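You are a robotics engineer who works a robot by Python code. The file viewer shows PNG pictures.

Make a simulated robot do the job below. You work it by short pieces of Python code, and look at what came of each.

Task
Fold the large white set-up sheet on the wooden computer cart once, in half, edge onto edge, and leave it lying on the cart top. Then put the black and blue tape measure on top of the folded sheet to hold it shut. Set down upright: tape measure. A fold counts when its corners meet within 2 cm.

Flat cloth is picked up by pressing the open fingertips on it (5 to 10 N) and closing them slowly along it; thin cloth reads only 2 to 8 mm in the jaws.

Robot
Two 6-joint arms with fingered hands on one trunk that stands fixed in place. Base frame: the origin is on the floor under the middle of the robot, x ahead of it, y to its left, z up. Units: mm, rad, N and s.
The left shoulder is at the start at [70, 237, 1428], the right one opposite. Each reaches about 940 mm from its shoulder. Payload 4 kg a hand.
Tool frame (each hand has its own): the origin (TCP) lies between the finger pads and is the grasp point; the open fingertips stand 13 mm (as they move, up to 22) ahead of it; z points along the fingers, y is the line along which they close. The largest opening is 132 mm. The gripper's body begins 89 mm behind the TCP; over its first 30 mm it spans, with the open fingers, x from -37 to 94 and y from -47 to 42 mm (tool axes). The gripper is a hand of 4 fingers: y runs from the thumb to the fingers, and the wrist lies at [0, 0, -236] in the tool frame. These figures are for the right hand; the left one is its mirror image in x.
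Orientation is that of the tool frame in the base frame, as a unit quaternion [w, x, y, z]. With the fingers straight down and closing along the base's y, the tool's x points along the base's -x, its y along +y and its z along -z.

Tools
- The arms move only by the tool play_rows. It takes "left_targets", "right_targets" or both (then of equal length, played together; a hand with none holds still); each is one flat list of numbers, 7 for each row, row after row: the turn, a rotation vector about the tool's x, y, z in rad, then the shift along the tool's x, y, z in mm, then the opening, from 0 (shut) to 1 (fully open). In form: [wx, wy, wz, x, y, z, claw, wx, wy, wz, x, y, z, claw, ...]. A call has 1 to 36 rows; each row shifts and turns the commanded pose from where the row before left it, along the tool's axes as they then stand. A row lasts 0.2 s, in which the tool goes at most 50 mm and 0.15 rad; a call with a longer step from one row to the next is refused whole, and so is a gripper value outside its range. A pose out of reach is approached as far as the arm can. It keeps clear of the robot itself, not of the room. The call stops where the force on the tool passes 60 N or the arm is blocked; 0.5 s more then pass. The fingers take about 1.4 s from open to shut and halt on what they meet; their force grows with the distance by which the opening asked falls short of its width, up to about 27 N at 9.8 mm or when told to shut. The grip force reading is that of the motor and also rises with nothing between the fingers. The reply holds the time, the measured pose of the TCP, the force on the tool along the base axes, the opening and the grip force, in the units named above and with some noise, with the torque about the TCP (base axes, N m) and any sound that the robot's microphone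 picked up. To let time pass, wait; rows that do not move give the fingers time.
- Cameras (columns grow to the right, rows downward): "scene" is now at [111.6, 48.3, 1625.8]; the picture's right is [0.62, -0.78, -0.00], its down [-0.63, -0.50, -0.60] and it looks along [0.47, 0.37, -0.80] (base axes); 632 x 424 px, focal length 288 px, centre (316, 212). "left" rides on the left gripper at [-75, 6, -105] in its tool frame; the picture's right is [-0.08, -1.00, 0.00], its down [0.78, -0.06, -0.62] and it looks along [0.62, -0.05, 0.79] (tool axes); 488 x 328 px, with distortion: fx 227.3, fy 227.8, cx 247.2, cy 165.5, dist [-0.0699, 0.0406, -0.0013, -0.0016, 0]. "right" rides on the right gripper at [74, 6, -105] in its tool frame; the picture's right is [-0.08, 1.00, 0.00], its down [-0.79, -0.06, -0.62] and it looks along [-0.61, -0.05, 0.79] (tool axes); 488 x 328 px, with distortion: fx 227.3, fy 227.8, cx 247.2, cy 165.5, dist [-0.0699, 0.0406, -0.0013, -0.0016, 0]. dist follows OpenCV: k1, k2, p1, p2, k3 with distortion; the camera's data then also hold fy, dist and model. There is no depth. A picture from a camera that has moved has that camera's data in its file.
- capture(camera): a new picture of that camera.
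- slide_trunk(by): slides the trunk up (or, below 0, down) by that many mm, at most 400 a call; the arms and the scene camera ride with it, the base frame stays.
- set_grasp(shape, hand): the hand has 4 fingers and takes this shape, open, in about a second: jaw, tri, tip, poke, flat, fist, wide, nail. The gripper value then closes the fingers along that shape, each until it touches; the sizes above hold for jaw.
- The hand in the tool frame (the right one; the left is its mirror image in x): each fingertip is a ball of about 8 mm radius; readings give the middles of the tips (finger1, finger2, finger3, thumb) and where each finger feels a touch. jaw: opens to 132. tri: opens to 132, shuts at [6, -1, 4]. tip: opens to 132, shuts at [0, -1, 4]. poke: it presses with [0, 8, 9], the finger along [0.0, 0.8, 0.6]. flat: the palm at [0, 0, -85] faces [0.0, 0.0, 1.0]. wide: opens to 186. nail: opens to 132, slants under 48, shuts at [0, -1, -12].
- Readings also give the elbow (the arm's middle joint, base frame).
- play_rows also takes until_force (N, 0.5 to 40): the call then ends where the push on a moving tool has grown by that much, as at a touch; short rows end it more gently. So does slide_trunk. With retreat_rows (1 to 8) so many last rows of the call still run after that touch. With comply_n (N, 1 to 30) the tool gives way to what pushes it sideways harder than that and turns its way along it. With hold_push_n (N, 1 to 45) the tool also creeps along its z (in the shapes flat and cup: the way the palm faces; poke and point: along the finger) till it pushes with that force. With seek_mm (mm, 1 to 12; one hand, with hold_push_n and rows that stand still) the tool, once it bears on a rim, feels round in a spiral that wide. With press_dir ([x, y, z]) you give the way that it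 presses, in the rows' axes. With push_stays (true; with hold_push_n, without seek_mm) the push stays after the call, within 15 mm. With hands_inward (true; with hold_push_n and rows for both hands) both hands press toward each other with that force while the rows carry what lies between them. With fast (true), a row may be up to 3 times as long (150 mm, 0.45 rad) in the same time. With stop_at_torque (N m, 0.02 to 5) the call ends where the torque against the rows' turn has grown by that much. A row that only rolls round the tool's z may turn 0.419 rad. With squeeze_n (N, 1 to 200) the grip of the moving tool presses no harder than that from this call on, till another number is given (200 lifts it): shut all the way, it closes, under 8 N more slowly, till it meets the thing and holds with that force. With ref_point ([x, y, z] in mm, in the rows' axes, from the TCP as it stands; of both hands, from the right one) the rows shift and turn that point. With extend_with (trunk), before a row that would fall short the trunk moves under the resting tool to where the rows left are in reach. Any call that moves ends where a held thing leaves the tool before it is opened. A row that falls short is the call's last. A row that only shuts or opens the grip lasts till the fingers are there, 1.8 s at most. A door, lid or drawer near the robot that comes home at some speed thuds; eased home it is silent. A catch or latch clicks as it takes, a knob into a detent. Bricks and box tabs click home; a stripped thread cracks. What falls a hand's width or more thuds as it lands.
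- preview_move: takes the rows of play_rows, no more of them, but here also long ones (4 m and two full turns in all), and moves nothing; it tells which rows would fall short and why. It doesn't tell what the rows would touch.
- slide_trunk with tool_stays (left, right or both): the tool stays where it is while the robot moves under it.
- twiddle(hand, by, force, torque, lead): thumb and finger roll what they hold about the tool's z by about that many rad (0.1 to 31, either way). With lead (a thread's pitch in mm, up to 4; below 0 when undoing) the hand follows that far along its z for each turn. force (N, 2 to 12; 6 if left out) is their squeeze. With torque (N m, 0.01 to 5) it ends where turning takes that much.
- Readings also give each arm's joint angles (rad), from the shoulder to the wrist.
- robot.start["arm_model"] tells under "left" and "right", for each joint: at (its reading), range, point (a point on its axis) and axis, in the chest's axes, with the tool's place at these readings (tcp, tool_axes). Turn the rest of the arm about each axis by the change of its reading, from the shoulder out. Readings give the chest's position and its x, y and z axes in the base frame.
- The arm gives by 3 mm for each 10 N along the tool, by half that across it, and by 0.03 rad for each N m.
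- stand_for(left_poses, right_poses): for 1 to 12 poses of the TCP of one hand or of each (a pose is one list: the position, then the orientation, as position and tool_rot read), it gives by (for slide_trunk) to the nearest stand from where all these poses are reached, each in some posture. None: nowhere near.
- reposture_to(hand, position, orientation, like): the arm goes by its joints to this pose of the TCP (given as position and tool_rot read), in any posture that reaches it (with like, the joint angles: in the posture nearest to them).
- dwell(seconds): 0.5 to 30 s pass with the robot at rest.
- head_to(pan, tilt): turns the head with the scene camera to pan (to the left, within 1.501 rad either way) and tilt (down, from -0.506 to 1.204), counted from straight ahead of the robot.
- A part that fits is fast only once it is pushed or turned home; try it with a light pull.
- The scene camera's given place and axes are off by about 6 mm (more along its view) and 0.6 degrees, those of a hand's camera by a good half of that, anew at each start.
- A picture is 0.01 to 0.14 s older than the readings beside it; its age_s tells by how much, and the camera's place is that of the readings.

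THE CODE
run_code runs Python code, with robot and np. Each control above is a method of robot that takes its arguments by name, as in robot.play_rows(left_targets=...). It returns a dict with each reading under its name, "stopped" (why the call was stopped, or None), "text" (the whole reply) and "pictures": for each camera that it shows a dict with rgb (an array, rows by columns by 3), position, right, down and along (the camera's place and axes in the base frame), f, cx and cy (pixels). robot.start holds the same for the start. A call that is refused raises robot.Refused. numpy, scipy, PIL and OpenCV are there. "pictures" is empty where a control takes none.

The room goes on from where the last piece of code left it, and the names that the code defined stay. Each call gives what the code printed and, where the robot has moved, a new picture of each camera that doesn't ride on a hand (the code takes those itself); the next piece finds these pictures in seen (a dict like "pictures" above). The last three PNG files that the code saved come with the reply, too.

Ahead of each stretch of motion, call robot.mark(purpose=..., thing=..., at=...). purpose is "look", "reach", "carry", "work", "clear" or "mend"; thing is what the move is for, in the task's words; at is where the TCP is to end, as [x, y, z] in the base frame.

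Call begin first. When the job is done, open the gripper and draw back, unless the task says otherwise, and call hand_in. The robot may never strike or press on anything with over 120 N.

Request:
begin()

```text
The code runs in /workdir/runs/start0.
t: 0.0
left_position: [698.6, 236.5, 1074.8]
left_tool_rot: [0.0, 0.0, 1.0, 0.0]
left_wrist_force: [-0.2, -0.1, 0.0]
left_wrist_torque: [0.0, -0.01, 0.0]
left_finger_gap: 131.6
left_grip_force: 0.1
left_shape: jaw
left_fingertips: [[-22.7, 73.5, 5.0], [0.2, 74.6, 4.9], [22.9, 73.8, 5.5], [-0.1, -76.1, 4.3]]
left_joint angles: [0.883, 0.0, 0.0, 1.035, 0.0, -1.918, 1.571]
left_elbow: [366.6, 236.7, 1221.3]
right_position: [699.6, -236.9, 1111.2]
right_tool_rot: [-0.001, -0.001, 1.0, 0.0]
right_wrist_force: [-0.5, 0.5, 0.1]
right_wrist_torque: [0.01, 0.01, -0.02]
right_finger_gap: 132.0
right_grip_force: 0.1
right_shape: jaw
right_fingertips: [[22.4, 73.8, 4.9], [0.6, 74.2, 4.7], [-22.7, 74.7, 5.1], [-0.4, -74.6, 4.2]]
right_joint angles: [0.922, 0.0, 0.0, 1.073, 0.0, -1.995, -1.571]
right_elbow: [373.8, -238.5, 1235.6]
trunk travel left (down, up): [-910.0, 30.0]
chest position: [-0.2, 0.6, 1427.8]
chest axes: [[1.0, -0.0001, -0.0004], [0.0001, 1.0, 0.0], [0.0004, 0.0, 1.0]]
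head pan, tilt: [0.67, 0.923]
at 0 s; pictures: scene
```

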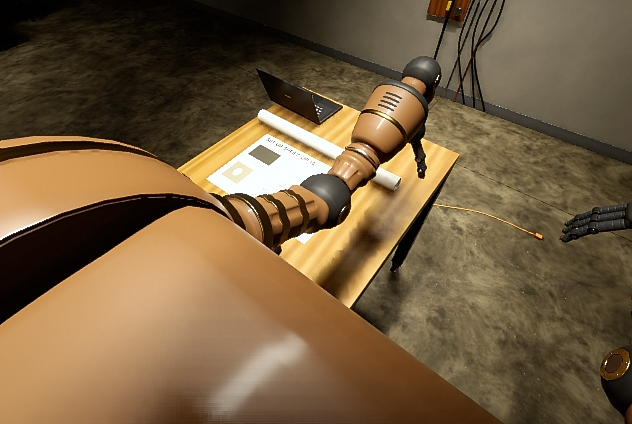

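```python
from PIL import Image
import json
print(robot.start.keys())
print(robot.start['text'] if 'text' in robot.start else '')
print(json.dumps(robot.start['arm_model'], default=lambda o: np.asarray(o).tolist()))
P={}
for c in ['scene','left','right']:
    r=robot.capture(camera=c)
    p=r['pictures'][c]; P[c]=p
    print(c,{k:v for k,v in p.items() if k!='rgb'})
    im=Image.fromarray(p['rgb']); im.resize((im.width*2,im.height*2),Image.LANCZOS).save(c+'.png')
```

```text
dict_keys(['stopped', 'text', 't', 'left_position', 'left_tool_rot', 'left_wrist_force', 'left_wrist_torque', 'left_finger_gap', 'left_grip_force', 'left_shape', 'left_fingertips', 'left_joint angles', 'left_elbow', 'right_position', 'right_tool_rot', 'right_wrist_force', 'right_wrist_torque', 'right_finger_gap', 'right_grip_force', 'right_shape', 'right_fingertips', 'right_joint angles', 'right_elbow', 'trunk travel left (down, up)', 'chest position', 'chest axes', 'head pan, tilt', 'pictures', 'arm_model'])
t: 0.0
left_position: [698.6, 236.5, 1074.8]
left_tool_rot: [0.0, 0.0, 1.0, 0.0]
left_wrist_force: [-0.2, -0.1, 0.0]
left_wrist_torque: [0.0, -0.01, 0.0]
left_finger_gap: 131.6
left_grip_force: 0.1
left_shape: jaw
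left_fingertips: [[-22.7, 73.5, 5.0], [0.2, 74.6, 4.9], [22.9, 73.8, 5.5], [-0.1, -76.1, 4.3]]
left_joint angles: [0.883, 0.0, 0.0, 1.035, 0.0, -1.918, 1.571]
left_elbow: [366.6, 236.7, 1221.3]
right_position: [699.6, -236.9, 1111.2]
right_tool_rot: [-0.001, -0.001, 1.0, 0.0]
right_wrist_force: [-0.5, 0.5, 0.1]
right_wrist_torque: [0.01, 0.01, -0.02]
right_finger_gap: 132.0
right_grip_force: 0.1
right_shape: jaw
right_fingertips: [[22.4, 73.8, 4.9], [0.6, 74.2, 4.7], [-22.7, 74.7, 5.1], [-0.4, -74.6, 4.2]]
right_joint angles: [0.922, 0.0, 0.0, 1.073, 0.0, -1.995, -1.571]
right_elbow: [373.8, -238.5, 1235.6]
trunk travel left (down, up): [-910.0, 30.0]
chest position: [-0.2, 0.6, 1427.8]
chest axes: [[1.0, -0.0001, -0.0004], [0.0001, 1.0, 0.0], [0.0004, 0.0, 1.0]]
head pan, tilt: [0.67, 0.923]
{"left": {"at": [0.88331, -0.00017, 0.0, 1.03515, -0.00017, -1.91847, 1.57097], "range": [[-1.15192, 2.96706], [-0.40143, 2.56563], [0.0, 0.0], [0.03491, 2.51327], [-2.86234, 2.86234], [-2.00713, 2.00713], [-3.00197, 3.00197]], "point": [[69.4, 163.8, 0.3], [69.4, 236.7, 0.3], [152.6, 236.7, -67.9], [366.3, 236.7, -202.9], [479.8, 236.7, -195.0], [698.1, 236.7, -115.8], [698.1, 236.7, -170.8]], "axis": [[0.0, -1.0, 0.0], [0.6343, 0.0, 0.7731], [0.0, 0.0, 0.0], [-0.0001, -1.0, 0.0001], [-0.94, 0.0, -0.3411], [0.0, -1.0, 0.0], [-0.0004, 0.0, 1.0]], "slides": [false, false, false, false, false, false, false], "tcp": [698.2, 236.7, -352.1], "tool_axes": [[-1.0, -0.0001, -0.0004], [-0.0001, 1.0, 0.0], [0.0004, 0.0, -1.0]]}, "right": {"at": [0.92206, 0.00017, 0.0, 1.0732, -0.00017, -1.99509, -1.5708], "range": [[-1.15192, 2.96706], [-0.40143, 2.56563], [0.0, 0.0], [0.03491, 2.51327], [-2.86234, 2.86234], [-2.00713, 2.00713], [-3.00197, 3.00197]], "point": [[69.4, -163.8, 0.3], [69.4, -236.7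, 0.3], [155.1, -236.7, -64.6], [374.0, -236.8, -191.2], [486.5, -236.8, -174.7], [698.1, -236.8, -79.0], [698.1, -236.8, -134.0]], "axis": [[0.0, -1.0, 0.0], [-0.6039, 0.0, -0.797], [0.0, 0.0, 0.0], [-0.0001, -1.0, 0.0001], [0.9112, -0.0001, 0.4121], [-0.0001, -1.0, 0.0002], [0.0004, -0.0002, -1.0]], "slides": [false, false, false, false, false, false, false], "tcp": [698.2, -236.8, -315.3], "tool_axes": [[-1.0, 0.0001, -0.0004], [0.0001, 1.0, -0.0002], [0.0004, -0.0002, -1.0]]}}
scene {'position': array([ 111.6,   48.3, 1625.8]), 'right': array([ 6.208e-01, -7.840e-01, -2.000e-04]), 'down': array([-0.6255, -0.4951, -0.603 ]), 'along': array([ 0.4726,  0.3745, -0.7977]), 'f': 287.8, 'cx': 316.0, 'cy': 212.0, 'age_s': 0.03}
left {'position': array([ 774.7,  242.1, 1178.6]), 'right': array([ 0.0759, -0.9971,  0.0012]), 'down': array([-0.784 , -0.0589,  0.6179]), 'along': array([-0.6161, -0.0478, -0.7862]), 'f': 227.3, 'cx': 247.2, 'cy': 165.5, 'fy': 227.8, 'dist': array([-0.0699,  0.0406, -0.0013, -0.0016,  0.    ]), 'model': 'radial', 'age_s': 0.041}
right {'position': array([ 624.8, -230.6, 1215.8]), 'right': array([0.0759, 0.9971, 0.    ]), 'down': array([ 0.7838, -0.0597,  0.6182]), 'along': array([ 0.6164, -0.0469, -0.7861]), 'f': 227.3, 'cx': 247.2, 'cy': 165.5, 'fy': 227.8, 'dist': array([-0.0699,  0.0406, -0.0013, -0.0016,  0.    ]), 'model': 'radial', 'age_s': 0.043}
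at 0 s; pictures: scene.png, left.png, right.png
```

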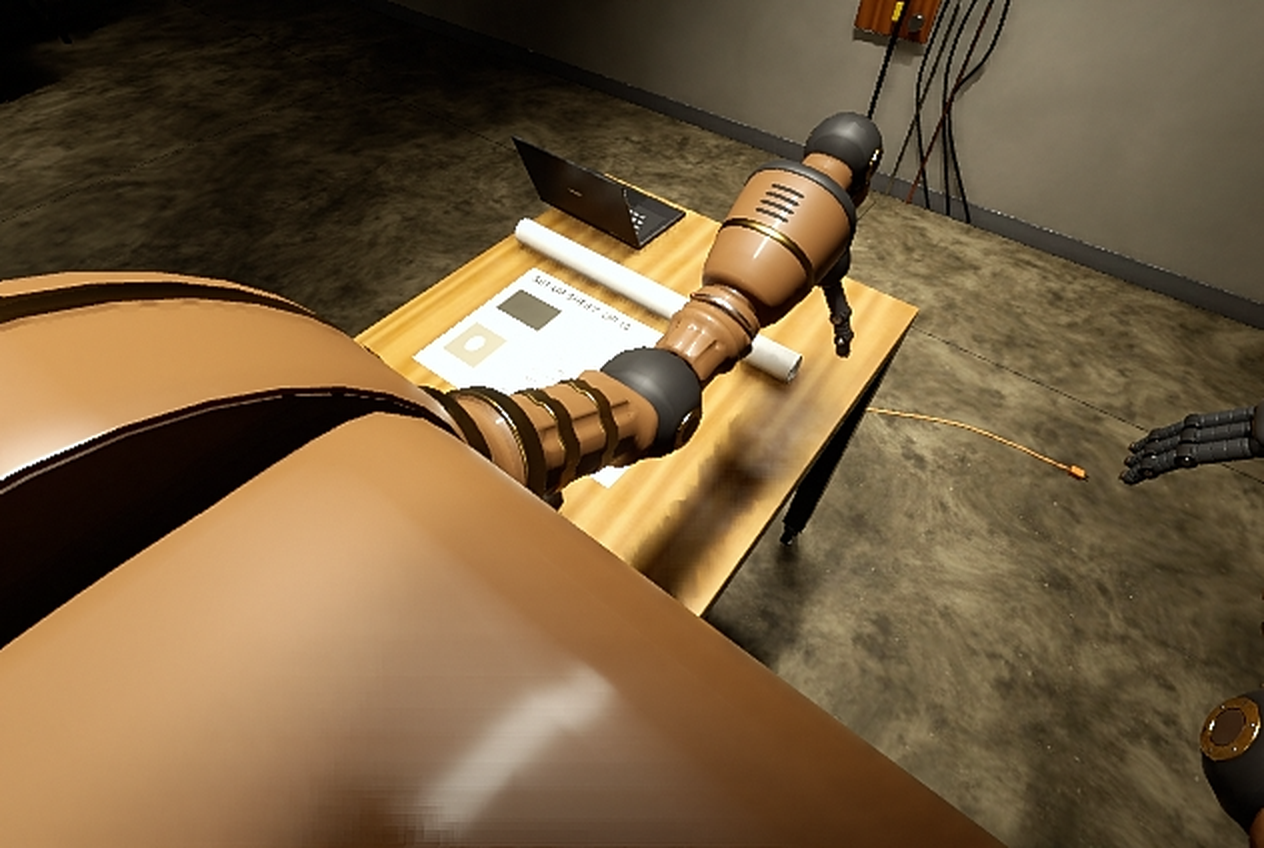

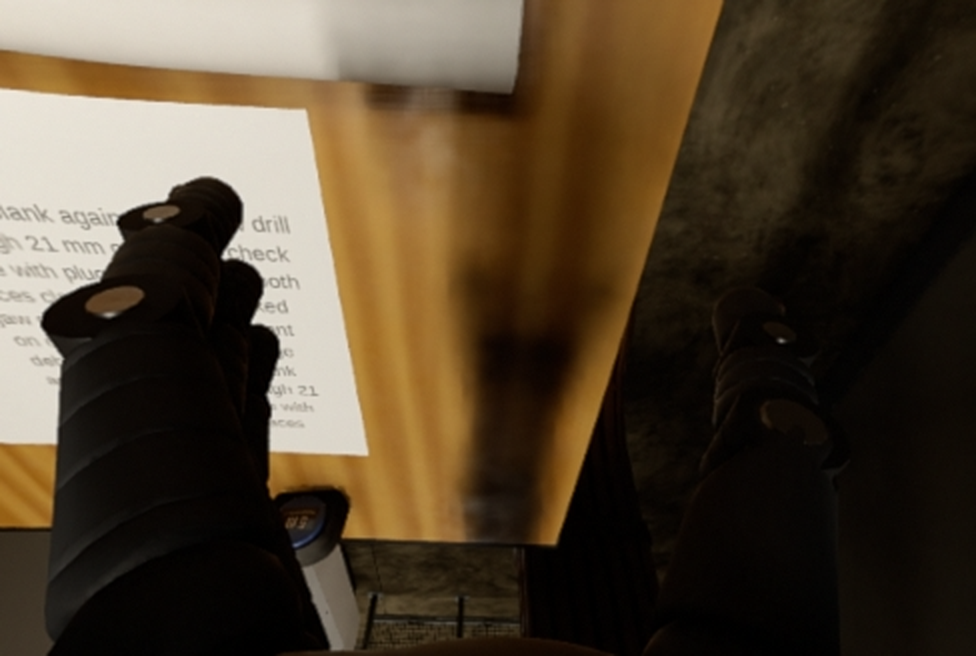

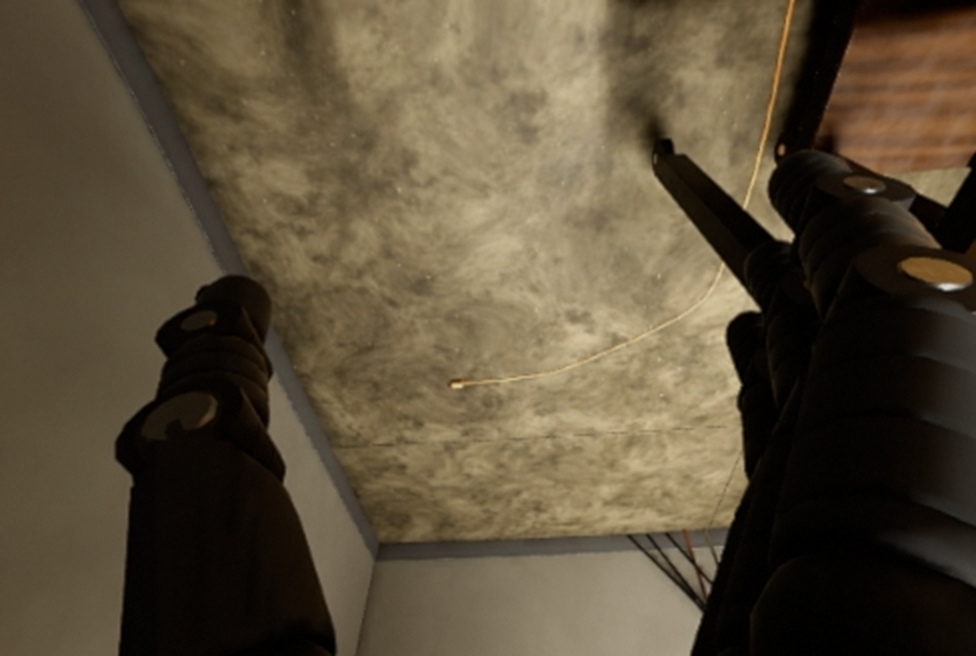

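```python
import cv2
from scipy.spatial.transform import Rotation as Rot
def ray(p,u,v):
    if 'dist' in p and p.get('dist') is not None:
        K=np.array([[p['f'],0,p['cx']],[0,p['fy'],p['cy']],[0,0,1.]])
        x,y=cv2.undistortPoints(np.array([[[u,v]]],float),K,np.array(p['dist'],float))[0,0]
    else:
        x,y=(u-p['cx'])/p['f'],(v-p['cy'])/p['f']
    d=np.array(p['along'])+x*np.array(p['right'])+y*np.array(p['down'])
    return np.array(p['position'],float),d/np.linalg.norm(d)
def onz(p,u,v,z):
    o,d=ray(p,u,v); return o+d*(z-o[2])/d[2]
def tri(*obs):
    A=np.zeros((3,3));b=np.zeros(3);R=[]
    for p,u,v in obs:
        o,d=ray(p,u,v);M=np.eye(3)-np.outer(d,d);A+=M;b+=M@o;R.append((o,M))
    X=np.linalg.solve(A,b)
    return X,[np.linalg.norm(M@(X-o)) for o,M in R]
def proj(p,X):
    X=np.atleast_2d(np.array(X,float))-np.array(p['position'])
    c=np.stack([X@np.array(p['right']),X@np.array(p['down']),X@np.array(p['along'])],1)
    if 'dist' in p and p.get('dist') is not None:
        K=np.array([[p['f'],0,p['cx']],[0,p['fy'],p['cy']],[0,0,1.]])
        return cv2.projectPoints(c.reshape(-1,1,3),np.zeros(3),np.zeros(3),K,np.array(p['dist'],float))[0][:,0]
    return np.stack([p['cx']+p['f']*c[:,0]/c[:,2],p['cy']+p['f']*c[:,1]/c[:,2]],1)
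def crop(p,box,s,name,gam=1.0):
    a=p['rgb']
    if gam!=1: a=(255*(a/255.)**gam).astype(np.uint8)
    im=Image.fromarray(a).crop(box); im.resize((int(im.width*s),int(im.height*s)),Image.BICUBIC).save(name)
np.set_printoptions(precision=1,suppress=True)
S,L=P['scene'],P['left']
print(tri((S,303.5,243.5),(L,184,228)))
print(tri((S,396,191),(L,257,47)))
crop(S,(160,60,470,320),4,'a.png')
crop(L,(100,200,300,328),6,'b.png',0.6)
```

```text
(array([418.2, 334.2, 922.9]), [np.float64(2.332988699336826), np.float64(2.3329886993367963)])
(array([734. , 225.8, 945.5]), [np.float64(3.7152662712372724), np.float64(3.715266271237133)])
at 0 s; pictures: a.png, b.png
```

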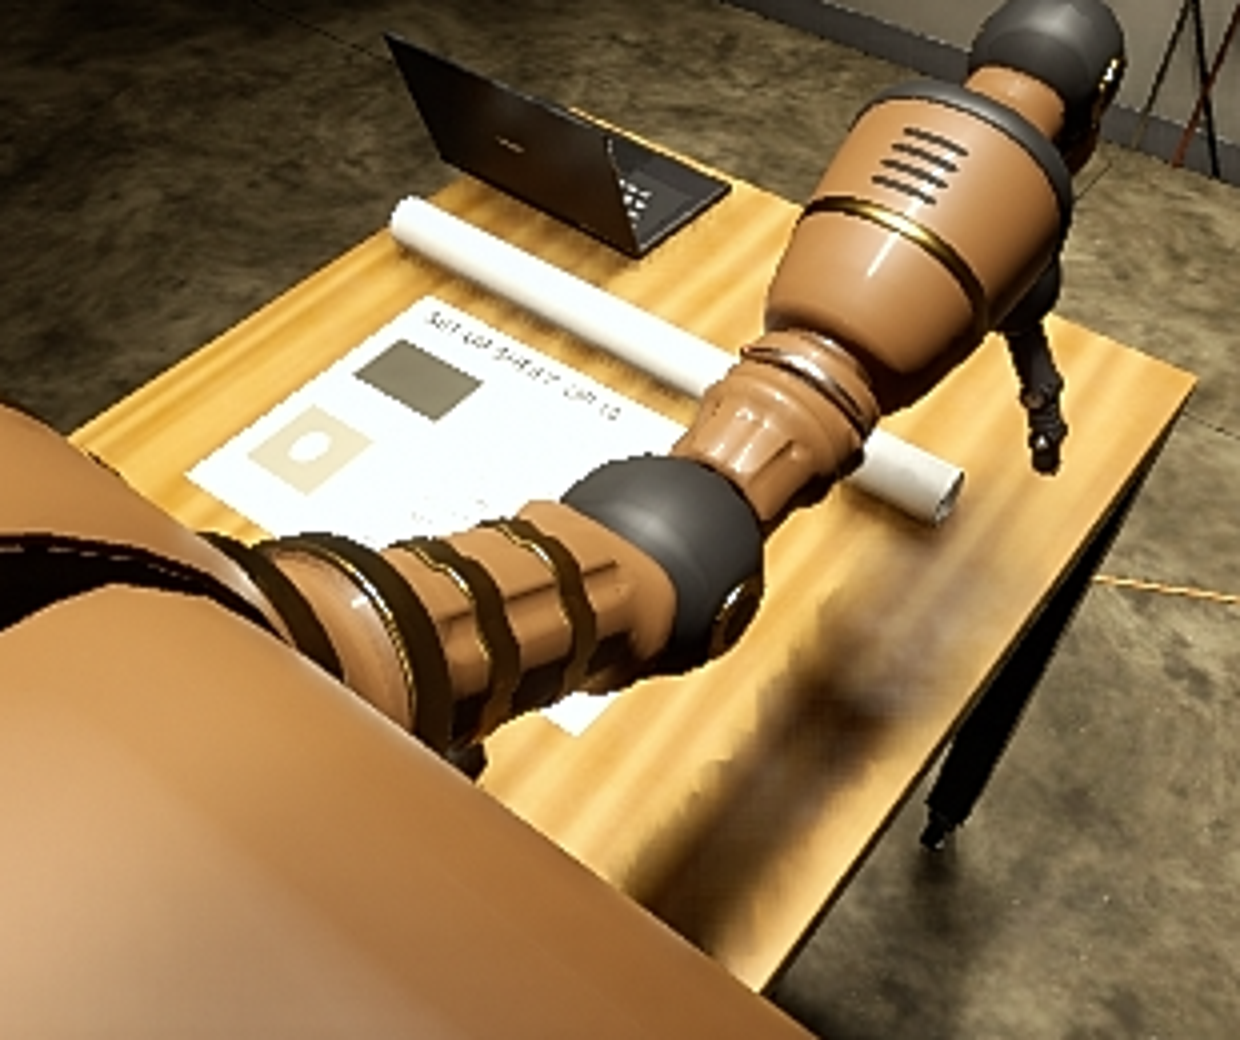

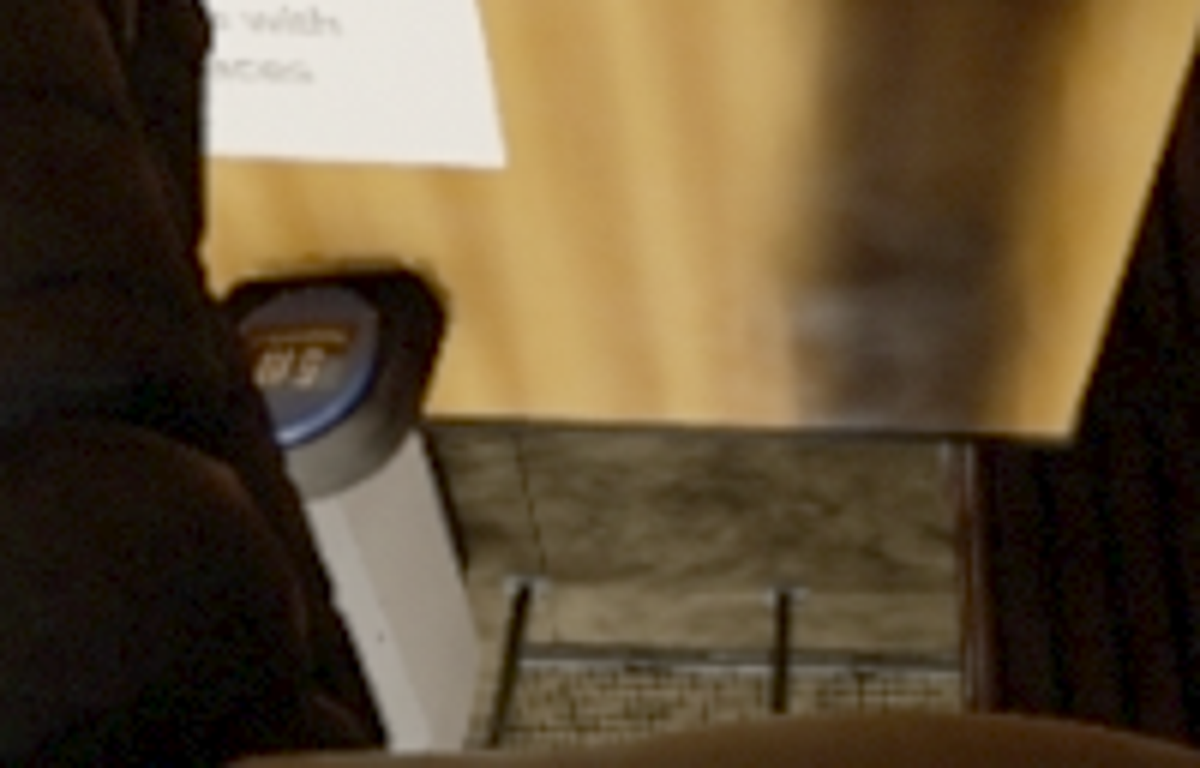

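```python
def sa(x,y): return (160+x/4-0.5+0.125,60+y/4-0.5+0.125)
for z in (915,920,925):
    print('z',z)
    for n,(x,y) in dict(sheetFL=(428,295),sheetNL=(185,474),sheetNR=(578,737),cartFR=(1197,380),cartNR=(757,994),cartL=(70,438),cartL2=(465,177),rollL=(395,240),lap1=(638,260),lap2=(445,163),lap3=(731,190)).items():
        print(n,onz(S,*sa(x,y),z))
    for n,(x,y) in dict(sheetFR=(305,110),sheetNR=(368,456),cartNR=(557,546),cartNe=(345,540),cartN2=(0,528),sheetF=(0,88),sheetN=(0,443),tape=(340,492),tape2=(280,494),cartR=(722,0)).items():
        print('L',n,onz(L,x/2-.25,y/2-.25,z))
```

```text
z 915
sheetFL [714.6 771.8 915. ]
sheetNL [413.5 765.1 915. ]
sheetNR [422.2 337.7 915. ]
cartFR [1061.5  136.4  915. ]
cartNR [349.6 133.4 915. ]
cartL [379.  878.4 915. ]
cartL2 [884.5 881.9 915. ]
rollL [757.6 860.6 915. ]
lap1 [885.6 645.4 915. ]
lap2 [890.6 917.5 915. ]
lap3 [1043.1  642.4  915. ]
L sheetFR [712.  339.9 915. ]
L sheetNR [409.2 334.9 915. ]
L cartNR [246.9 126.5 915. ]
L cartNe [241.5 379.3 915. ]
L cartN2 [240.7 766.8 915. ]
L sheetF [709.3 495.7 915. ]
L sheetN [400.6 676.8 915. ]
L tape [344.5 370.5 915. ]
L tape2 [334.4 434.9 915. ]
L cartR [776.8 132.6 915. ]
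z 920
sheetFL [710.4 766.7 920. ]
sheetNL [411.4 760.  920. ]
sheetNR [420.  335.7 920. ]
cartFR [1054.8  135.8  920. ]
cartNR [348.  132.8 920. ]
cartL [377.1 872.6 920. ]
cartL2 [879.1 876.1 920. ]
rollL [753.1 854.9 920. ]
lap1 [880.1 641.2 920. ]
lap2 [885.1 911.4 920. ]
lap3 [1036.5  638.2  920. ]
L sheetFR [713.2 338.1 920. ]
L sheetNR [416.1 333.1 920. ]
L cartNR [256.9 128.7 920. ]
L cartNe [251.6 376.7 920. ]
L cartN2 [250.8 756.8 920. ]
L sheetF [710.5 490.8 920. ]
L sheetN [407.7 668.5 920. ]
L tape [352.7 368.1 920. ]
L tape2 [342.8 431.3 920. ]
L cartR [776.8 134.7 920. ]
z 925
sheetFL [706.2 761.6 925. ]
sheetNL [409.3 755.  925. ]
sheetNR [417.8 333.7 925. ]
cartFR [1048.1  135.2  925. ]
cartNR [346.3 132.2 925. ]
cartL [375.2 866.7 925. ]
cartL2 [873.7 870.2 925. ]
rollL [748.5 849.2 925. ]
lap1 [874.7 637.  925. ]
lap2 [879.6 905.3 925. ]
lap3 [1030.  634.  925.]
L sheetFR [714.4 336.2 925. ]
L sheetNR [423.1 331.3 925. ]
L cartNR [266.9 130.9 925. ]
L cartNe [261.7 374.1 925. ]
L cartN2 [260.9 746.9 925. ]
L sheetF [711.7 486.  925. ]
L sheetN [414.8 660.3 925. ]
L tape [360.8 365.7 925. ]
L tape2 [351.1 427.6 925. ]
L cartR [776.8 136.8 925. ]
at 0 s; pictures: none, as the robot has not moved
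```

```python
from scipy.optimize import least_squares
AM=robot.start['arm_model']['left']
q0=np.array(AM['at']);rng=np.array(AM['range']);pts=np.array(AM['point']);axs=np.array(AM['axis'])
R0=np.array(AM['tool_axes']).T; tcp0=np.array(AM['tcp'])
IDX=[0,1,3,4,5,6]
def fk(q,ch=1427.8,full=False):
    R=np.eye(3);t=np.zeros(3);J=[]
    for i in range(7):
        J.append(R@pts[i]+t+[0,0,ch])
        if i==2: continue
        Ri=Rot.from_rotvec(axs[i]/np.linalg.norm(axs[i])*(q[i]-q0[i])).as_matrix()
        t=R@(pts[i]-Ri@pts[i])+t; R=R@Ri
    p=R@tcp0+t+[0,0,ch]
    return (p,R@R0,np.array(J)) if full else (p,R@R0)
def ik(p,R,ch,qi=None):
    qi=np.array(q0 if qi is None else qi,float)
    def f(x):
        q=np.zeros(7);q[IDX]=x;pp,RR=fk(q,ch)
        return np.r_[pp-p,200*Rot.from_matrix(RR@R.T).as_rotvec()]
    s=least_squares(f,np.clip(qi[IDX],rng[IDX,0]+1e-4,rng[IDX,1]-1e-4),bounds=(rng[IDX,0],rng[IDX,1]))
    q=np.zeros(7);q[IDX]=s.x
    return q,np.linalg.norm(s.fun)
RD=np.diag([-1.,1,-1])
def ori(rx=0,ry=0,rz=0):
    # rx>0: fingers lean to +y ; ry>0: fingers lean to +x ; rz yaw (deg)
    return (Rot.from_euler('z',rz,degrees=True)*Rot.from_euler('x',rx,degrees=True)*Rot.from_euler('y',-ry,degrees=True)).as_matrix()@RD
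def quat(R):
    x,y,z,w=Rot.from_matrix(R).as_quat();return [w,x,y,z]
def Rq(q): return Rot.from_quat([q[1],q[2],q[3],q[0]]).as_matrix()
np.set_printoptions(precision=2,suppress=True)
for ch in (1428,1330,1250,1180):
  print('ch',ch)
  for p,o in [((562,715,934),(0,0,0)),((562,715,934),(0,10,0)),((562,715,934),(10,0,0)),((540,715,934),(0,0,0)),((562,550,1120),(30,0,0)),((562,370,950),(45,0,0)),((562,370,950),(70,0,0)),((310,400,940),(0,0,0)),((540,400,940),(0,0,0))]:
    q,e=ik(np.array(p),ori(*o),ch);print(p,o,q,round(e,1),fk(q,ch,True)[2][3])
print(robot.stand_for(left_poses=[[562,715,934]+quat(ori())])['text'])
```

```text
ch 1428
(562, 715, 934) (0, 0, 0) [ 0.96  0.71  0.    0.18  0.4  -1.21  0.84] 20.8 [ 310.12  470.47 1298.51]
(562, 715, 934) (0, 10, 0) [ 0.93  0.74  0.    0.18  0.57 -1.14  0.75] 3.5 [ 298.78  479.54 1294.68]
(562, 715, 934) (10, 0, 0) [ 0.97  0.67  0.    0.18  0.23 -1.15  0.93] 4.1 [ 319.14  458.58 1294.73]
(540, 715, 934) (0, 0, 0) [ 0.95  0.73  0.    0.18  0.42 -1.24  0.82] 10.8 [ 304.45  475.63 1297.51]
(562, 550, 1120) (30, 0, 0) [ 0.52  0.53  0.    1.57 -0.06 -2.01  1.29] 3.2 [ 251.17  416.61 1175.26]
(562, 370, 950) (45, 0, 0) [ 0.34 -0.07  0.    1.36 -0.86 -1.68  1.49] 0.0 [ 219.35  210.37 1102.32]
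(562, 370, 950) (70, 0, 0) [ 0.38 -0.16  0.    1.04 -1.36 -1.6   1.74] 0.0 [ 230.1   179.82 1111.47]
(310, 400, 940) (0, 0, 0) [-0.5   1.    0.    2.16  0.84 -1.43  2.06] 0.0 [   3.41  538.36 1243.67]
(540, 400, 940) (0, 0, 0) [ 0.32  0.4   0.    1.48  0.39 -1.81  1.54] 0.0 [ 201.74  376.38 1124.3 ]
ch 1330
(562, 715, 934) (0, 0, 0) [ 1.14  0.75  0.    0.18  0.29 -1.42  0.83] 1.4 [ 320.75  480.78 1248.51]
(562, 715, 934) (0, 10, 0) [ 0.72  0.85  0.    0.71  0.7  -1.48  0.96] 0.0 [ 249.21  505.75 1173.07]
(562, 715, 934) (10, 0, 0) [ 0.79  0.75  0.    0.7   0.35 -1.55  1.02] 0.0 [ 277.74  481.95 1169.42]
(540, 715, 934) (0, 0, 0) [ 0.86  0.8   0.    0.56  0.49 -1.59  0.92] 0.0 [ 277.67  494.94 1191.1 ]
(562, 550, 1120) (30, 0, 0) [ 0.57  0.64  0.    1.7   0.05 -2.01  1.27] 45.5 [ 250.96  449.57 1104.11]
(562, 370, 950) (45, 0, 0) [ 0.39 -0.09  0.    1.58 -0.91 -1.85  1.28] 0.0 [ 235.27  205.41 1012.58]
(562, 370, 950) (70, 0, 0) [ 0.35 -0.19  0.    1.36 -1.41 -1.66  1.45] 0.0 [ 220.08  167.49 1011.01]
(310, 400, 940) (0, 0, 0) [-0.55  1.57  0.    2.32  1.18 -1.23  2.4 ] 15.2 [  95.93  595.12 1313.82]
(540, 400, 940) (0, 0, 0) [ 0.38  0.48  0.    1.66  0.51 -2.01  1.62] 5.5 [ 216.19  403.1  1047.1 ]
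ch 1250
(562, 715, 934) (0, 0, 0) [ 1.04  0.8   0.    0.54  0.38 -1.71  0.9 ] 0.0 [ 300.68  493.64 1150.63]
(562, 715, 934) (0, 10, 0) [ 0.76  0.91  0.    0.85  0.72 -1.65  1.02] 0.0 [ 244.34  519.42 1112.81]
(562, 715, 934) (10, 0, 0) [ 0.84  0.8   0.    0.85  0.36 -1.74  1.02] 0.0 [ 275.79  494.41 1107.37]
(540, 715, 934) (0, 0, 0) [ 0.88  0.86  0.    0.74  0.51 -1.78  0.96] 0.0 [ 270.45  507.64 1125.35]
(562, 550, 1120) (30, 0, 0) [ 0.58  0.88  0.    1.84  0.44 -2.01  1.41] 73.0 [ 220.72  513.92 1077.99]
(562, 370, 950) (45, 0, 0) [ 0.48 -0.1   0.    1.69 -0.98 -1.97  1.11] 0.0 [262.95 201.93 949.02]
(562, 370, 950) (70, 0, 0) [ 0.39 -0.22  0.    1.54 -1.47 -1.7   1.23] 0.0 [231.57 157.29 939.12]
(310, 400, 940) (0, 0, 0) [-0.28  1.57  0.    2.39  1.37 -1.5   2.41] 31.6 [  99.36  595.12 1241.49]
(540, 400, 940) (0, 0, 0) [ 0.39  0.65  0.    1.81  0.78 -2.01  1.77] 31.6 [207.21 453.9  998.76]
ch 1180
(562, 715, 934) (0, 0, 0) [ 1.13  0.82  0.    0.61  0.33 -1.85  0.9 ] 0.0 [ 304.92  497.76 1104.02]
(562, 715, 934) (0, 10, 0) [ 0.88  0.93  0.    0.9   0.68 -1.79  1.03] 0.0 [ 253.64  524.36 1067.38]
(562, 715, 934) (10, 0, 0) [ 0.95  0.82  0.    0.89  0.32 -1.87  1.  ] 0.0 [ 285.92  498.89 1062.76]
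(540, 715, 934) (0, 0, 0) [ 0.99  0.88  0.    0.78  0.46 -1.92  0.95] 0.0 [ 278.5   511.94 1080.5 ]
(562, 550, 1120) (30, 0, 0) [ 0.92  0.41  0.    1.56 -0.58 -2.01  0.87] 93.1 [ 349.87  379.17 1005.71]
(562, 370, 950) (45, 0, 0) [ 0.56 -0.13  0.    1.77 -1.09 -2.01  0.96] 10.7 [285.31 190.48 896.25]
(562, 370, 950) (70, 0, 0) [ 0.46 -0.25  0.    1.64 -1.51 -1.73  1.06] 0.0 [252.39 149.38 883.1 ]
(310, 400, 940) (0, 0, 0) [-0.02  1.57  0.    2.41  1.57 -1.69  2.41] 36.8 [ 100.62  595.12 1179.42]
(540, 400, 940) (0, 0, 0) [ 0.44  0.8   0.    1.89  1.   -2.01  1.89] 48.2 [205.41 492.65 967.15]
by: None
at 0 s; pictures: scene
```

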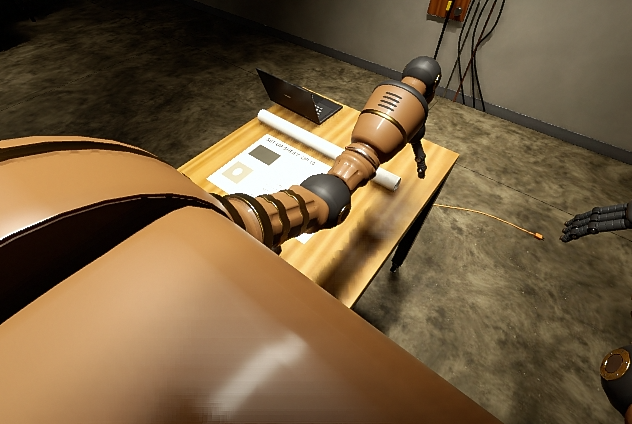

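```python
for p,o in [((562,715,934),(0,5,0)),((562,715,934),(0,10,0)),((562,715,934),(0,20,0)),((562,700,934),(0,0,0)),((540,715,934),(0,0,0)),((520,715,934),(0,0,0)),((562,680,934),(0,0,0)),((562,730,934),(0,15,0)),((562,370,934),(0,0,0)),((562,720,945),(0,0,0)),((562,720,945),(20,0,0)),((310,400,945),(0,0,0)),((310,400,945),(0,0,90)),((310,400,945),(0,0,-90))]:
    r=robot.stand_for(left_poses=[list(p)+quat(ori(*o))]);print(p,o,r['text'])
```

```text
(562, 715, 934) (0, 5, 0) by: None
(562, 715, 934) (0, 10, 0) by: -200.0
(562, 715, 934) (0, 20, 0) by: -200.0
(562, 700, 934) (0, 0, 0) by: None
(540, 715, 934) (0, 0, 0) by: None
(520, 715, 934) (0, 0, 0) by: -200.0
(562, 680, 934) (0, 0, 0) by: -200.0
(562, 730, 934) (0, 15, 0) by: -200.0
(562, 370, 934) (0, 0, 0) by: 0.0
(562, 720, 945) (0, 0, 0) by: None
(562, 720, 945) (20, 0, 0) by: -200.0
(310, 400, 945) (0, 0, 0) by: 0.0
(310, 400, 945) (0, 0, 90) by: 0.0
(310, 400, 945) (0, 0, -90) by: 0.0
at 0 s; pictures: scene
```

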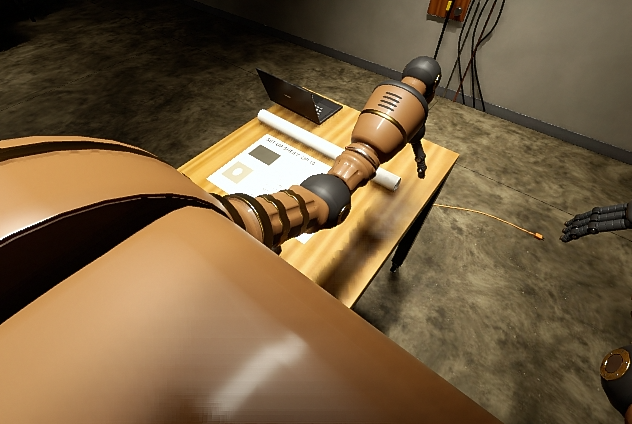

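```python
from scipy.interpolate import CubicSpline, PchipInterpolator
from scipy.spatial.transform import Slerp, RotationSpline
def ony(p,u,v,y):
    o,d=ray(p,u,v); return o+d*(y-o[1])/d[1]
print('lid top', ony(S,*sa(610,138),641), ony(S,*sa(385,35),911))
last=robot.start
def pose(r=None,h='left'):
    r=last if r is None else r
    return np.array(r[h+'_position'],float),Rq(r[h+'_tool_rot'])
def rows_from(poses,p,R):
    out=[]
    for (p1,R1,c) in poses:
        w=Rot.from_matrix(R.T@R1).as_rotvec(); d=R.T@(np.array(p1)-p)
        out+=list(w)+list(d)+[float(c)]; p,R=np.array(p1),R1
    return [float(x) for x in out]
def path(wps,start,c0,step=40,rstep=0.12,n=None,ease=True):
    # wps: list of (pos,R,claw); smooth path through them
    ps=np.array([start[0]]+[w[0] for w in wps],float);Rs=[start[1]]+[w[1] for w in wps];cs=[c0]+[w[2] for w in wps]
    seg=[max(np.linalg.norm(ps[i+1]-ps[i])/step,np.linalg.norm(Rot.from_matrix(Rs[i].T@Rs[i+1]).as_rotvec())/rstep,1e-3) for i in range(len(wps))]
    s=np.r_[0,np.cumsum(seg)]
    fp=PchipInterpolator(s,ps) if len(wps)>1 else (lambda t: ps[0]+(ps[1]-ps[0])*t/s[-1])
    sl=Slerp(s,Rot.from_matrix(np.array(Rs)))
    if n is None: n=int(np.ceil(s[-1]))+(2 if ease else 0)
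    v=np.ones(n)
    if ease and n>=5: v[0]=v[-1]=0.35;v[1]=v[-2]=0.75
    ts=np.cumsum(v)/v.sum()*s[-1];ts[-1]=s[-1]
    return [(np.array(fp(t)),sl(min(t,s[-1])).as_matrix(),np.interp(t,s,cs)) for t in ts]
def show(r,h='left'):
    global last
    last=r
    print('t',r.get('t'),'stopped',r.get('stopped'))
    for k in ['position','tool_rot','wrist_force','wrist_torque','finger_gap','grip_force','fingertips','joint angles']:
        print(' ',k,r.get(h+'_'+k))
    print('  chest',r.get('chest position'))
    for l in r['text'].split('\n'):
        if not (l.startswith('left_') or l.startswith('right_') or l.startswith('chest') or l.startswith('t:') or l.startswith('trunk') or l.startswith('head')): print('  >',l)
        elif 'touch' in l: print('  >',l)
def chk(poses,ch,qi=None):
    q=np.array(last['left_joint angles']) if qi is None else qi
    for p,R,c in poses:
        q,e=ik(p,R,ch,q);print(p,q,round(e,1),'elb',fk(q,ch,True)[2][3])
pp=path([((562,710,1110),ori(0,3,0),0.5)],pose(),1.0)
chk(pp,1428)
print(robot.preview_move(left_targets=rows_from(pp,*pose()))['text'])
chk([((562,715,935),ori(0,3,0),0)],1300)
```

```text
lid top [ 837.99  641.   1070.52] [ 831.16  911.   1080.15]
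[ 694.98  249.05 1075.73] [ 0.87  0.02  0.    1.06  0.02 -1.93  1.56] 0.0 elb [ 363.77  244.7  1221.6 ]
[ 687.22  275.96 1077.73] [ 0.85  0.07  0.    1.11  0.05 -1.95  1.54] 0.0 elb [ 357.99  262.79 1215.05]
[ 676.87  311.83 1080.4 ] [ 0.82  0.14  0.    1.16  0.11 -1.97  1.51] 0.0 elb [ 350.03  288.07 1209.1 ]
[ 666.52  347.7  1083.07] [ 0.8   0.22  0.    1.19  0.17 -1.99  1.48] 0.0 elb [ 341.54  314.2  1206.1 ]
[ 656.17  383.57 1085.73] [ 0.78  0.29  0.    1.22  0.23 -1.99  1.46] 0.0 elb [ 332.41  340.61 1205.88]
[ 645.82  419.44 1088.4 ] [ 0.76  0.37  0.    1.22  0.3  -1.98  1.44] 0.0 elb [ 322.68  366.65 1208.29]
[ 635.47  455.31 1091.07] [ 0.75  0.45  0.    1.22  0.36 -1.97  1.41] 0.0 elb [ 312.58  391.67 1213.15]
[ 625.13  491.19 1093.73] [ 0.74  0.52  0.    1.2   0.42 -1.95  1.38] 0.0 elb [ 302.48  415.08 1220.23]
[ 614.78  527.06 1096.4 ] [ 0.74  0.59  0.    1.17  0.47 -1.93  1.34] 0.0 elb [ 292.9   436.37 1229.25]
[ 604.43  562.93 1099.07] [ 0.74  0.66  0.    1.12  0.51 -1.9   1.29] 0.0 elb [ 284.48  455.13 1239.96]
[ 594.08  598.8  1101.73] [ 0.75  0.71  0.    1.06  0.54 -1.86  1.23] 0.0 elb [ 277.96  471.08 1252.22]
[ 583.73  634.67 1104.4 ] [ 0.78  0.76  0.    0.97  0.56 -1.83  1.16] 0.0 elb [ 274.19  484.1  1266.15]
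[ 573.38  670.54 1107.07] [ 0.83  0.8   0.    0.86  0.55 -1.79  1.07] 0.0 elb [ 274.15  494.12 1282.52]
[ 565.62  697.45 1109.07] [ 0.88  0.82  0.    0.76  0.53 -1.75  1.  ] 0.0 elb [ 277.34  499.65 1297.69]
[ 562.  710. 1110.] [ 0.92  0.83  0.    0.7   0.51 -1.73  0.96] 0.0 elb [ 280.03  501.64 1306.3 ]
every row is in reach
left fingertips at the last pose, as now bent (base frame): [[585.0, 785.0, 1106.0], [562.0, 785.0, 1105.0], [539.0, 785.0, 1104.0], [562.0, 635.0, 1106.0]]
(562, 715, 935) [ 0.92  0.8   0.    0.56  0.48 -1.6   0.91] 0.0 elb [ 286.67  494.75 1175.23]
at 0 s; pictures: scene
```

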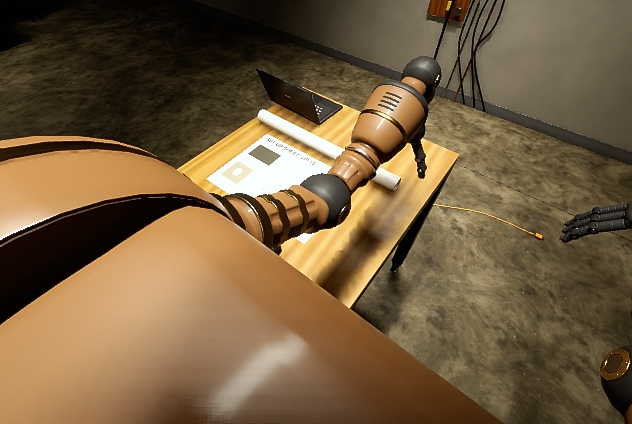

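```python
robot.mark(purpose='reach',thing='set-up sheet',at=[562,712,935])
r=robot.play_rows(left_targets=rows_from(pp,*pose()));show(r)
cmd=(pp[-1][0],pp[-1][1]);claw=pp[-1][2]
H={}
def snap(tag,cams=('scene','left'),s=2,gam=1.0):
    for c in cams:
        p=robot.capture(camera=c)['pictures'][c];H[tag+'_'+c]=p
        crop(p,(0,0,p['rgb'].shape[1],p['rgb'].shape[0]),s,c+'.png',gam)
    return [H[tag+'_'+c] for c in cams]
S1,L1=snap('1')
```

```text
t 3.5 stopped None
  position [563.4, 713.4, 1107.8]
  tool_rot [0.024, 0.001, 1.0, -0.001]
  wrist_force [0.7, -0.1, -0.2]
  wrist_torque [-0.05, 0.0, -0.04]
  finger_gap 64.7
  grip_force 0.1
  fingertips [[-21.9, 40.9, 4.7], [0.1, 40.3, 5.2], [22.8, 39.7, 4.6], [-0.3, -41.8, 4.1]]
  joint angles [0.942, 0.827, 0.0, 0.661, 0.489, -1.717, 0.941]
  chest [-0.5, 0.8, 1427.8]
  > left joints allow a turn about the tool's z of: [3.84, -1.92]
at 4 s; pictures: scene, scene.png, left.png
```

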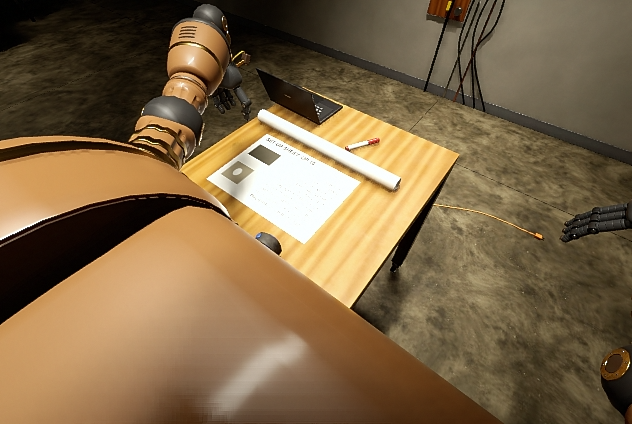

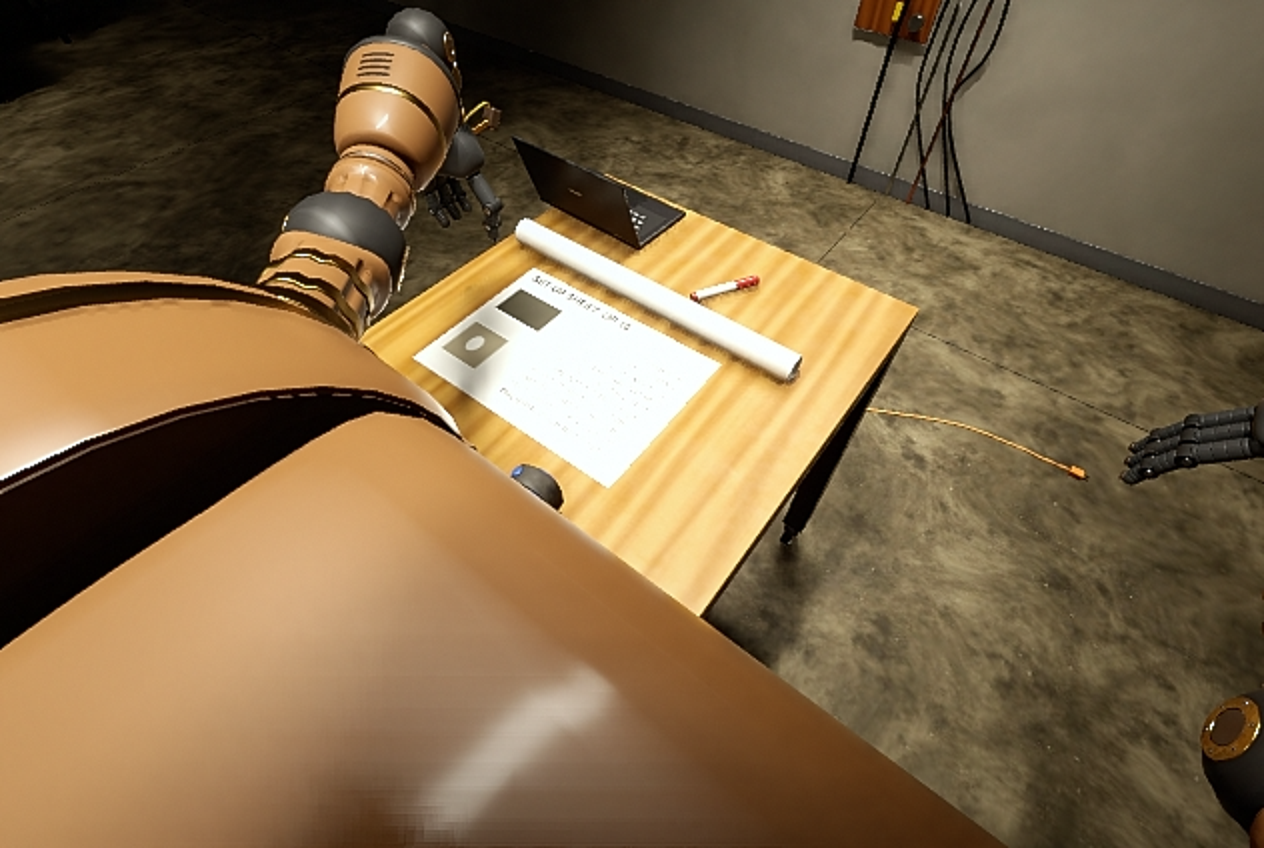

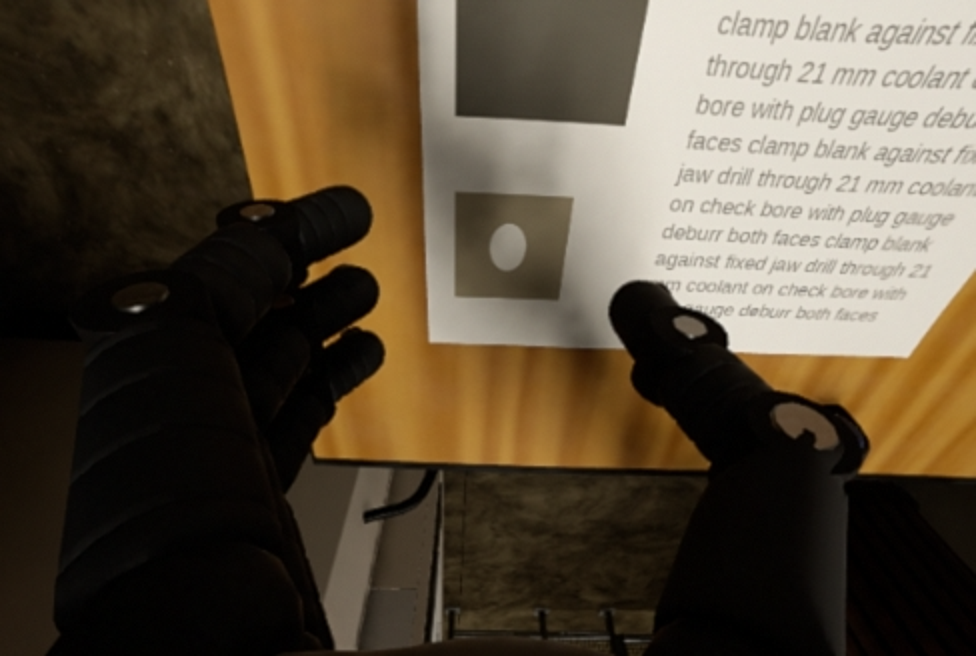

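```python
h=lambda x,y:(x/2-.25,y/2-.25)
print('NR',tri((L,*h(368,456)),(L1,*h(908,357))))
print('NR3',tri((L,*h(368,456)),(L1,*h(908,357)),(S1,*h(609,487))))
print('NL',tri((L1,*h(429,342)),(S1,*h(413,357))))
print('FR',tri((L,*h(305,110)),(S1,*h(721,366))))
for z in (918,921):
  for n,xy in dict(NL=(429,342),NR=(908,357),Ledge=(418,0),cartNL=(314,457)).items(): print(n,onz(L1,*h(*xy),z))
  for n,xy in dict(NL=(413,357),NR=(609,487),FR=(721,366),FL=(534,268)).items(): print('S',n,onz(S1,*h(*xy),z))
crop(S1,(235,215,305,270),14,'a.png',0.7)
crop(L1,(370,180,460,260),10,'b.png',0.5)
```

```text
NR (array([417.24, 333.79, 917.96]), [np.float64(2.3748165627974878), np.float64(2.374816562797636)])
NR3 (array([419.78, 335.24, 920.29]), [np.float64(3.3101206585031266), np.float64(2.7413048631915795), np.float64(1.9573387173688508)])
NL (array([411.11, 754.15, 922.58]), [np.float64(1.5983783243082776), np.float64(1.5983783243080056)])
FR (array([713.85, 337.79, 923.24]), [np.float64(0.851714260509178), np.float64(0.8517142605092209)])
NL [409.09 753.48 918.  ]
NR [419.99 336.73 918.  ]
Ledge [637.77 757.86 918.  ]
cartNL [256.15 871.21 918.  ]
S NL [412.54 760.65 918.  ]
S NR [422.52 337.66 918.  ]
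S FR [718.57 340.87 918.  ]
S FL [710.63 766.89 918.  ]
NL [411.35 753.13 921.  ]
NR [422.14 340.58 921.  ]
Ledge [637.72 757.47 921.  ]
cartNL [259.95 869.68 921.  ]
S NL [411.27 757.63 921.  ]
S NR [421.2  336.43 921.  ]
S FR [715.99 339.63 921.  ]
S FL [708.09 763.84 921.  ]
at 4 s; pictures: a.png, b.png
```

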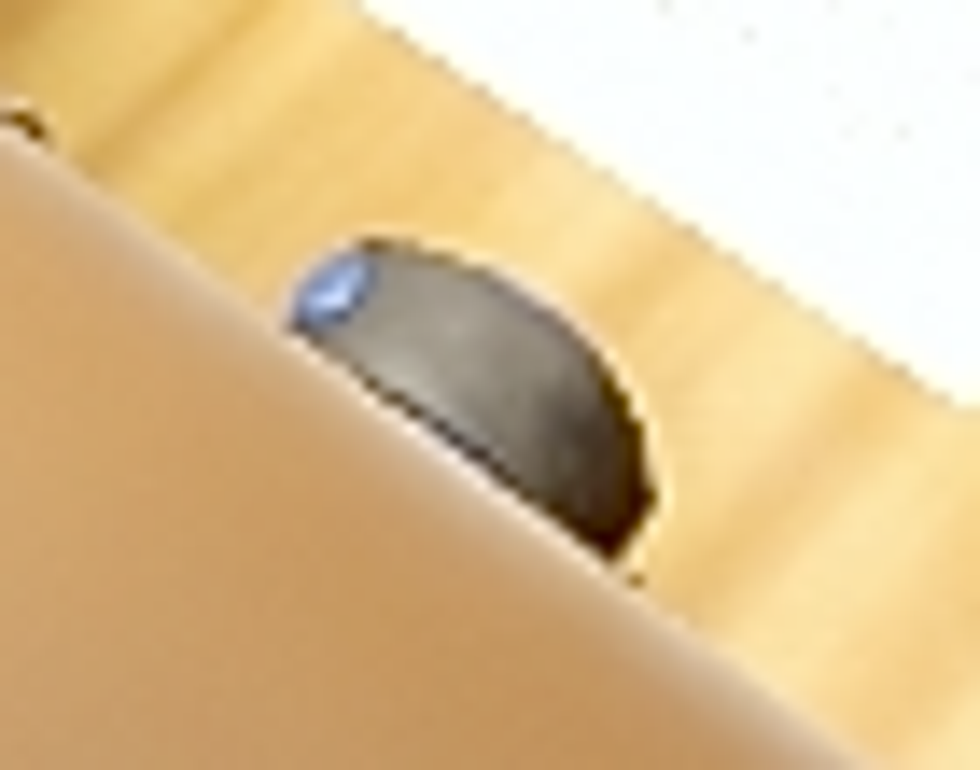

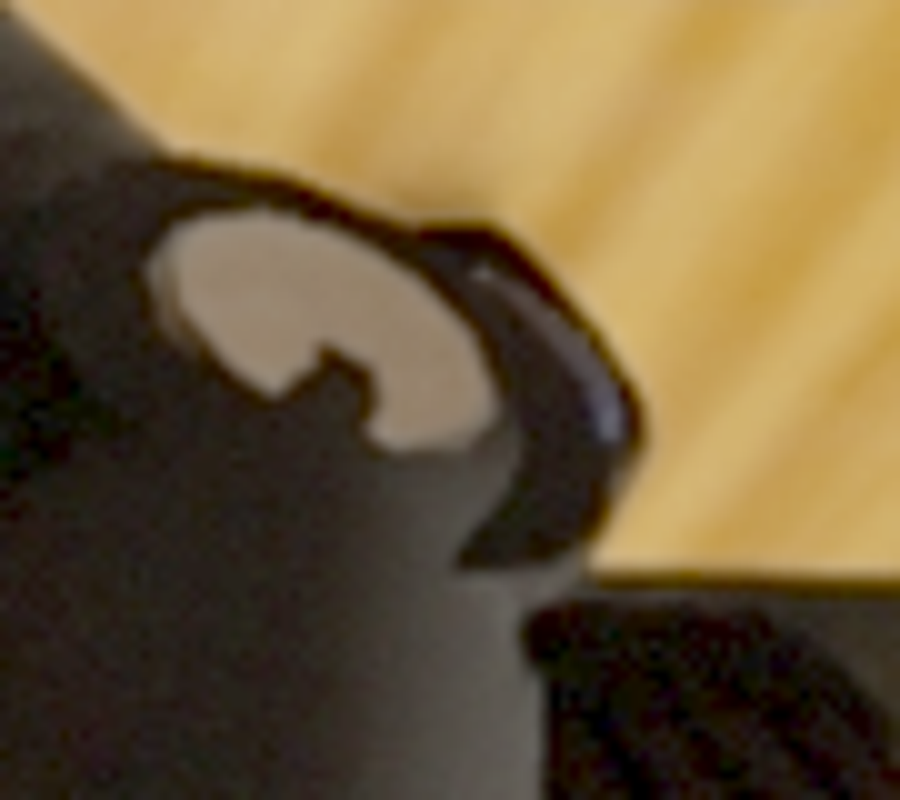

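```python
for ch in (1370,1340,1310):
  print('ch',ch)
  chk([(np.array(p),ori(*o),0) for p,o in [((560,709,930),(0,3,1)),((560,690,990),(0,3,1)),((561,650,1030),(5,3,1)),((562,580,1050),(20,3,1)),((563,520,1030),(35,3,1)),((564,470,990),(50,3,1)),((565,440,955),(55,3,1))]],ch)
```

```text
ch 1370
[560 709 930] [ 1.    0.74  0.    0.25  0.41 -1.35  0.85] 0.0 elb [ 308.44  479.42 1254.6 ]
[560 690 990] [ 0.77  0.8   0.    0.75  0.57 -1.64  1.03] 0.0 elb [ 265.84  494.52 1214.16]
[ 561  650 1030] [ 0.64  0.81  0.    1.11  0.59 -1.78  1.22] 0.0 elb [ 240.96  497.46 1191.38]
[ 562  580 1050] [ 0.52  0.68  0.    1.49  0.28 -1.93  1.37] 0.0 elb [ 234.91  461.98 1143.82]
[ 563  520 1030] [ 0.44  0.41  0.    1.63 -0.24 -1.94  1.31] 0.0 elb [ 238.39  379.55 1086.62]
[564 470 990] [ 0.36  0.13  0.    1.57 -0.76 -1.76  1.3 ] 0.0 elb [ 224.46  284.86 1049.24]
[565 440 955] [ 0.33  0.02  0.    1.47 -0.94 -1.66  1.39] 0.0 elb [ 216.39  244.97 1042.02]
ch 1340
[560 709 930] [ 0.89  0.78  0.    0.49  0.49 -1.5   0.92] 0.0 elb [ 288.16  487.61 1203.82]
[560 690 990] [ 0.79  0.82  0.    0.8   0.58 -1.71  1.05] 0.0 elb [ 264.32  499.58 1190.83]
[ 561  650 1030] [ 0.67  0.83  0.    1.13  0.59 -1.84  1.23] 0.0 elb [ 244.84  501.37 1171.15]
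[ 562  580 1050] [ 0.56  0.69  0.    1.51  0.29 -1.99  1.36] 0.0 elb [ 243.16  465.87 1124.14]
[ 563  520 1030] [ 0.48  0.42  0.    1.66 -0.24 -2.    1.28] 0.0 elb [ 248.54  383.95 1065.23]
[564 470 990] [ 0.39  0.14  0.    1.62 -0.77 -1.82  1.24] 0.0 elb [ 232.67  287.19 1023.71]
[565 440 955] [ 0.35  0.02  0.    1.54 -0.95 -1.71  1.32] 0.0 elb [ 221.49  245.43 1014.36]
ch 1310
[560 709 930] [ 0.87  0.8   0.    0.6   0.51 -1.59  0.95] 0.0 elb [ 280.41  493.8  1173.14]
[560 690 990] [ 0.82  0.84  0.    0.84  0.58 -1.77  1.06] 0.0 elb [ 265.19  503.55 1169.24]
[ 561  650 1030] [ 0.72  0.84  0.    1.15  0.59 -1.9   1.22] 0.0 elb [ 250.45  504.03 1151.58]
[ 562  580 1050] [ 0.58  0.73  0.    1.55  0.34 -2.01  1.37] 9.3 elb [ 242.07  476.27 1104.79]
[ 563  520 1030] [ 0.5   0.43  0.    1.7  -0.26 -2.01  1.25] 12.9 elb [ 252.53  387.3  1039.7 ]
[564 470 990] [ 0.42  0.15  0.    1.67 -0.78 -1.87  1.18] 0.0 elb [242.64 289.37 999.41]
[565 440 955] [ 0.37  0.03  0.    1.59 -0.96 -1.76  1.25] 0.0 elb [228.65 245.88 987.82]
at 4 s; pictures: none, as the robot has not moved
```

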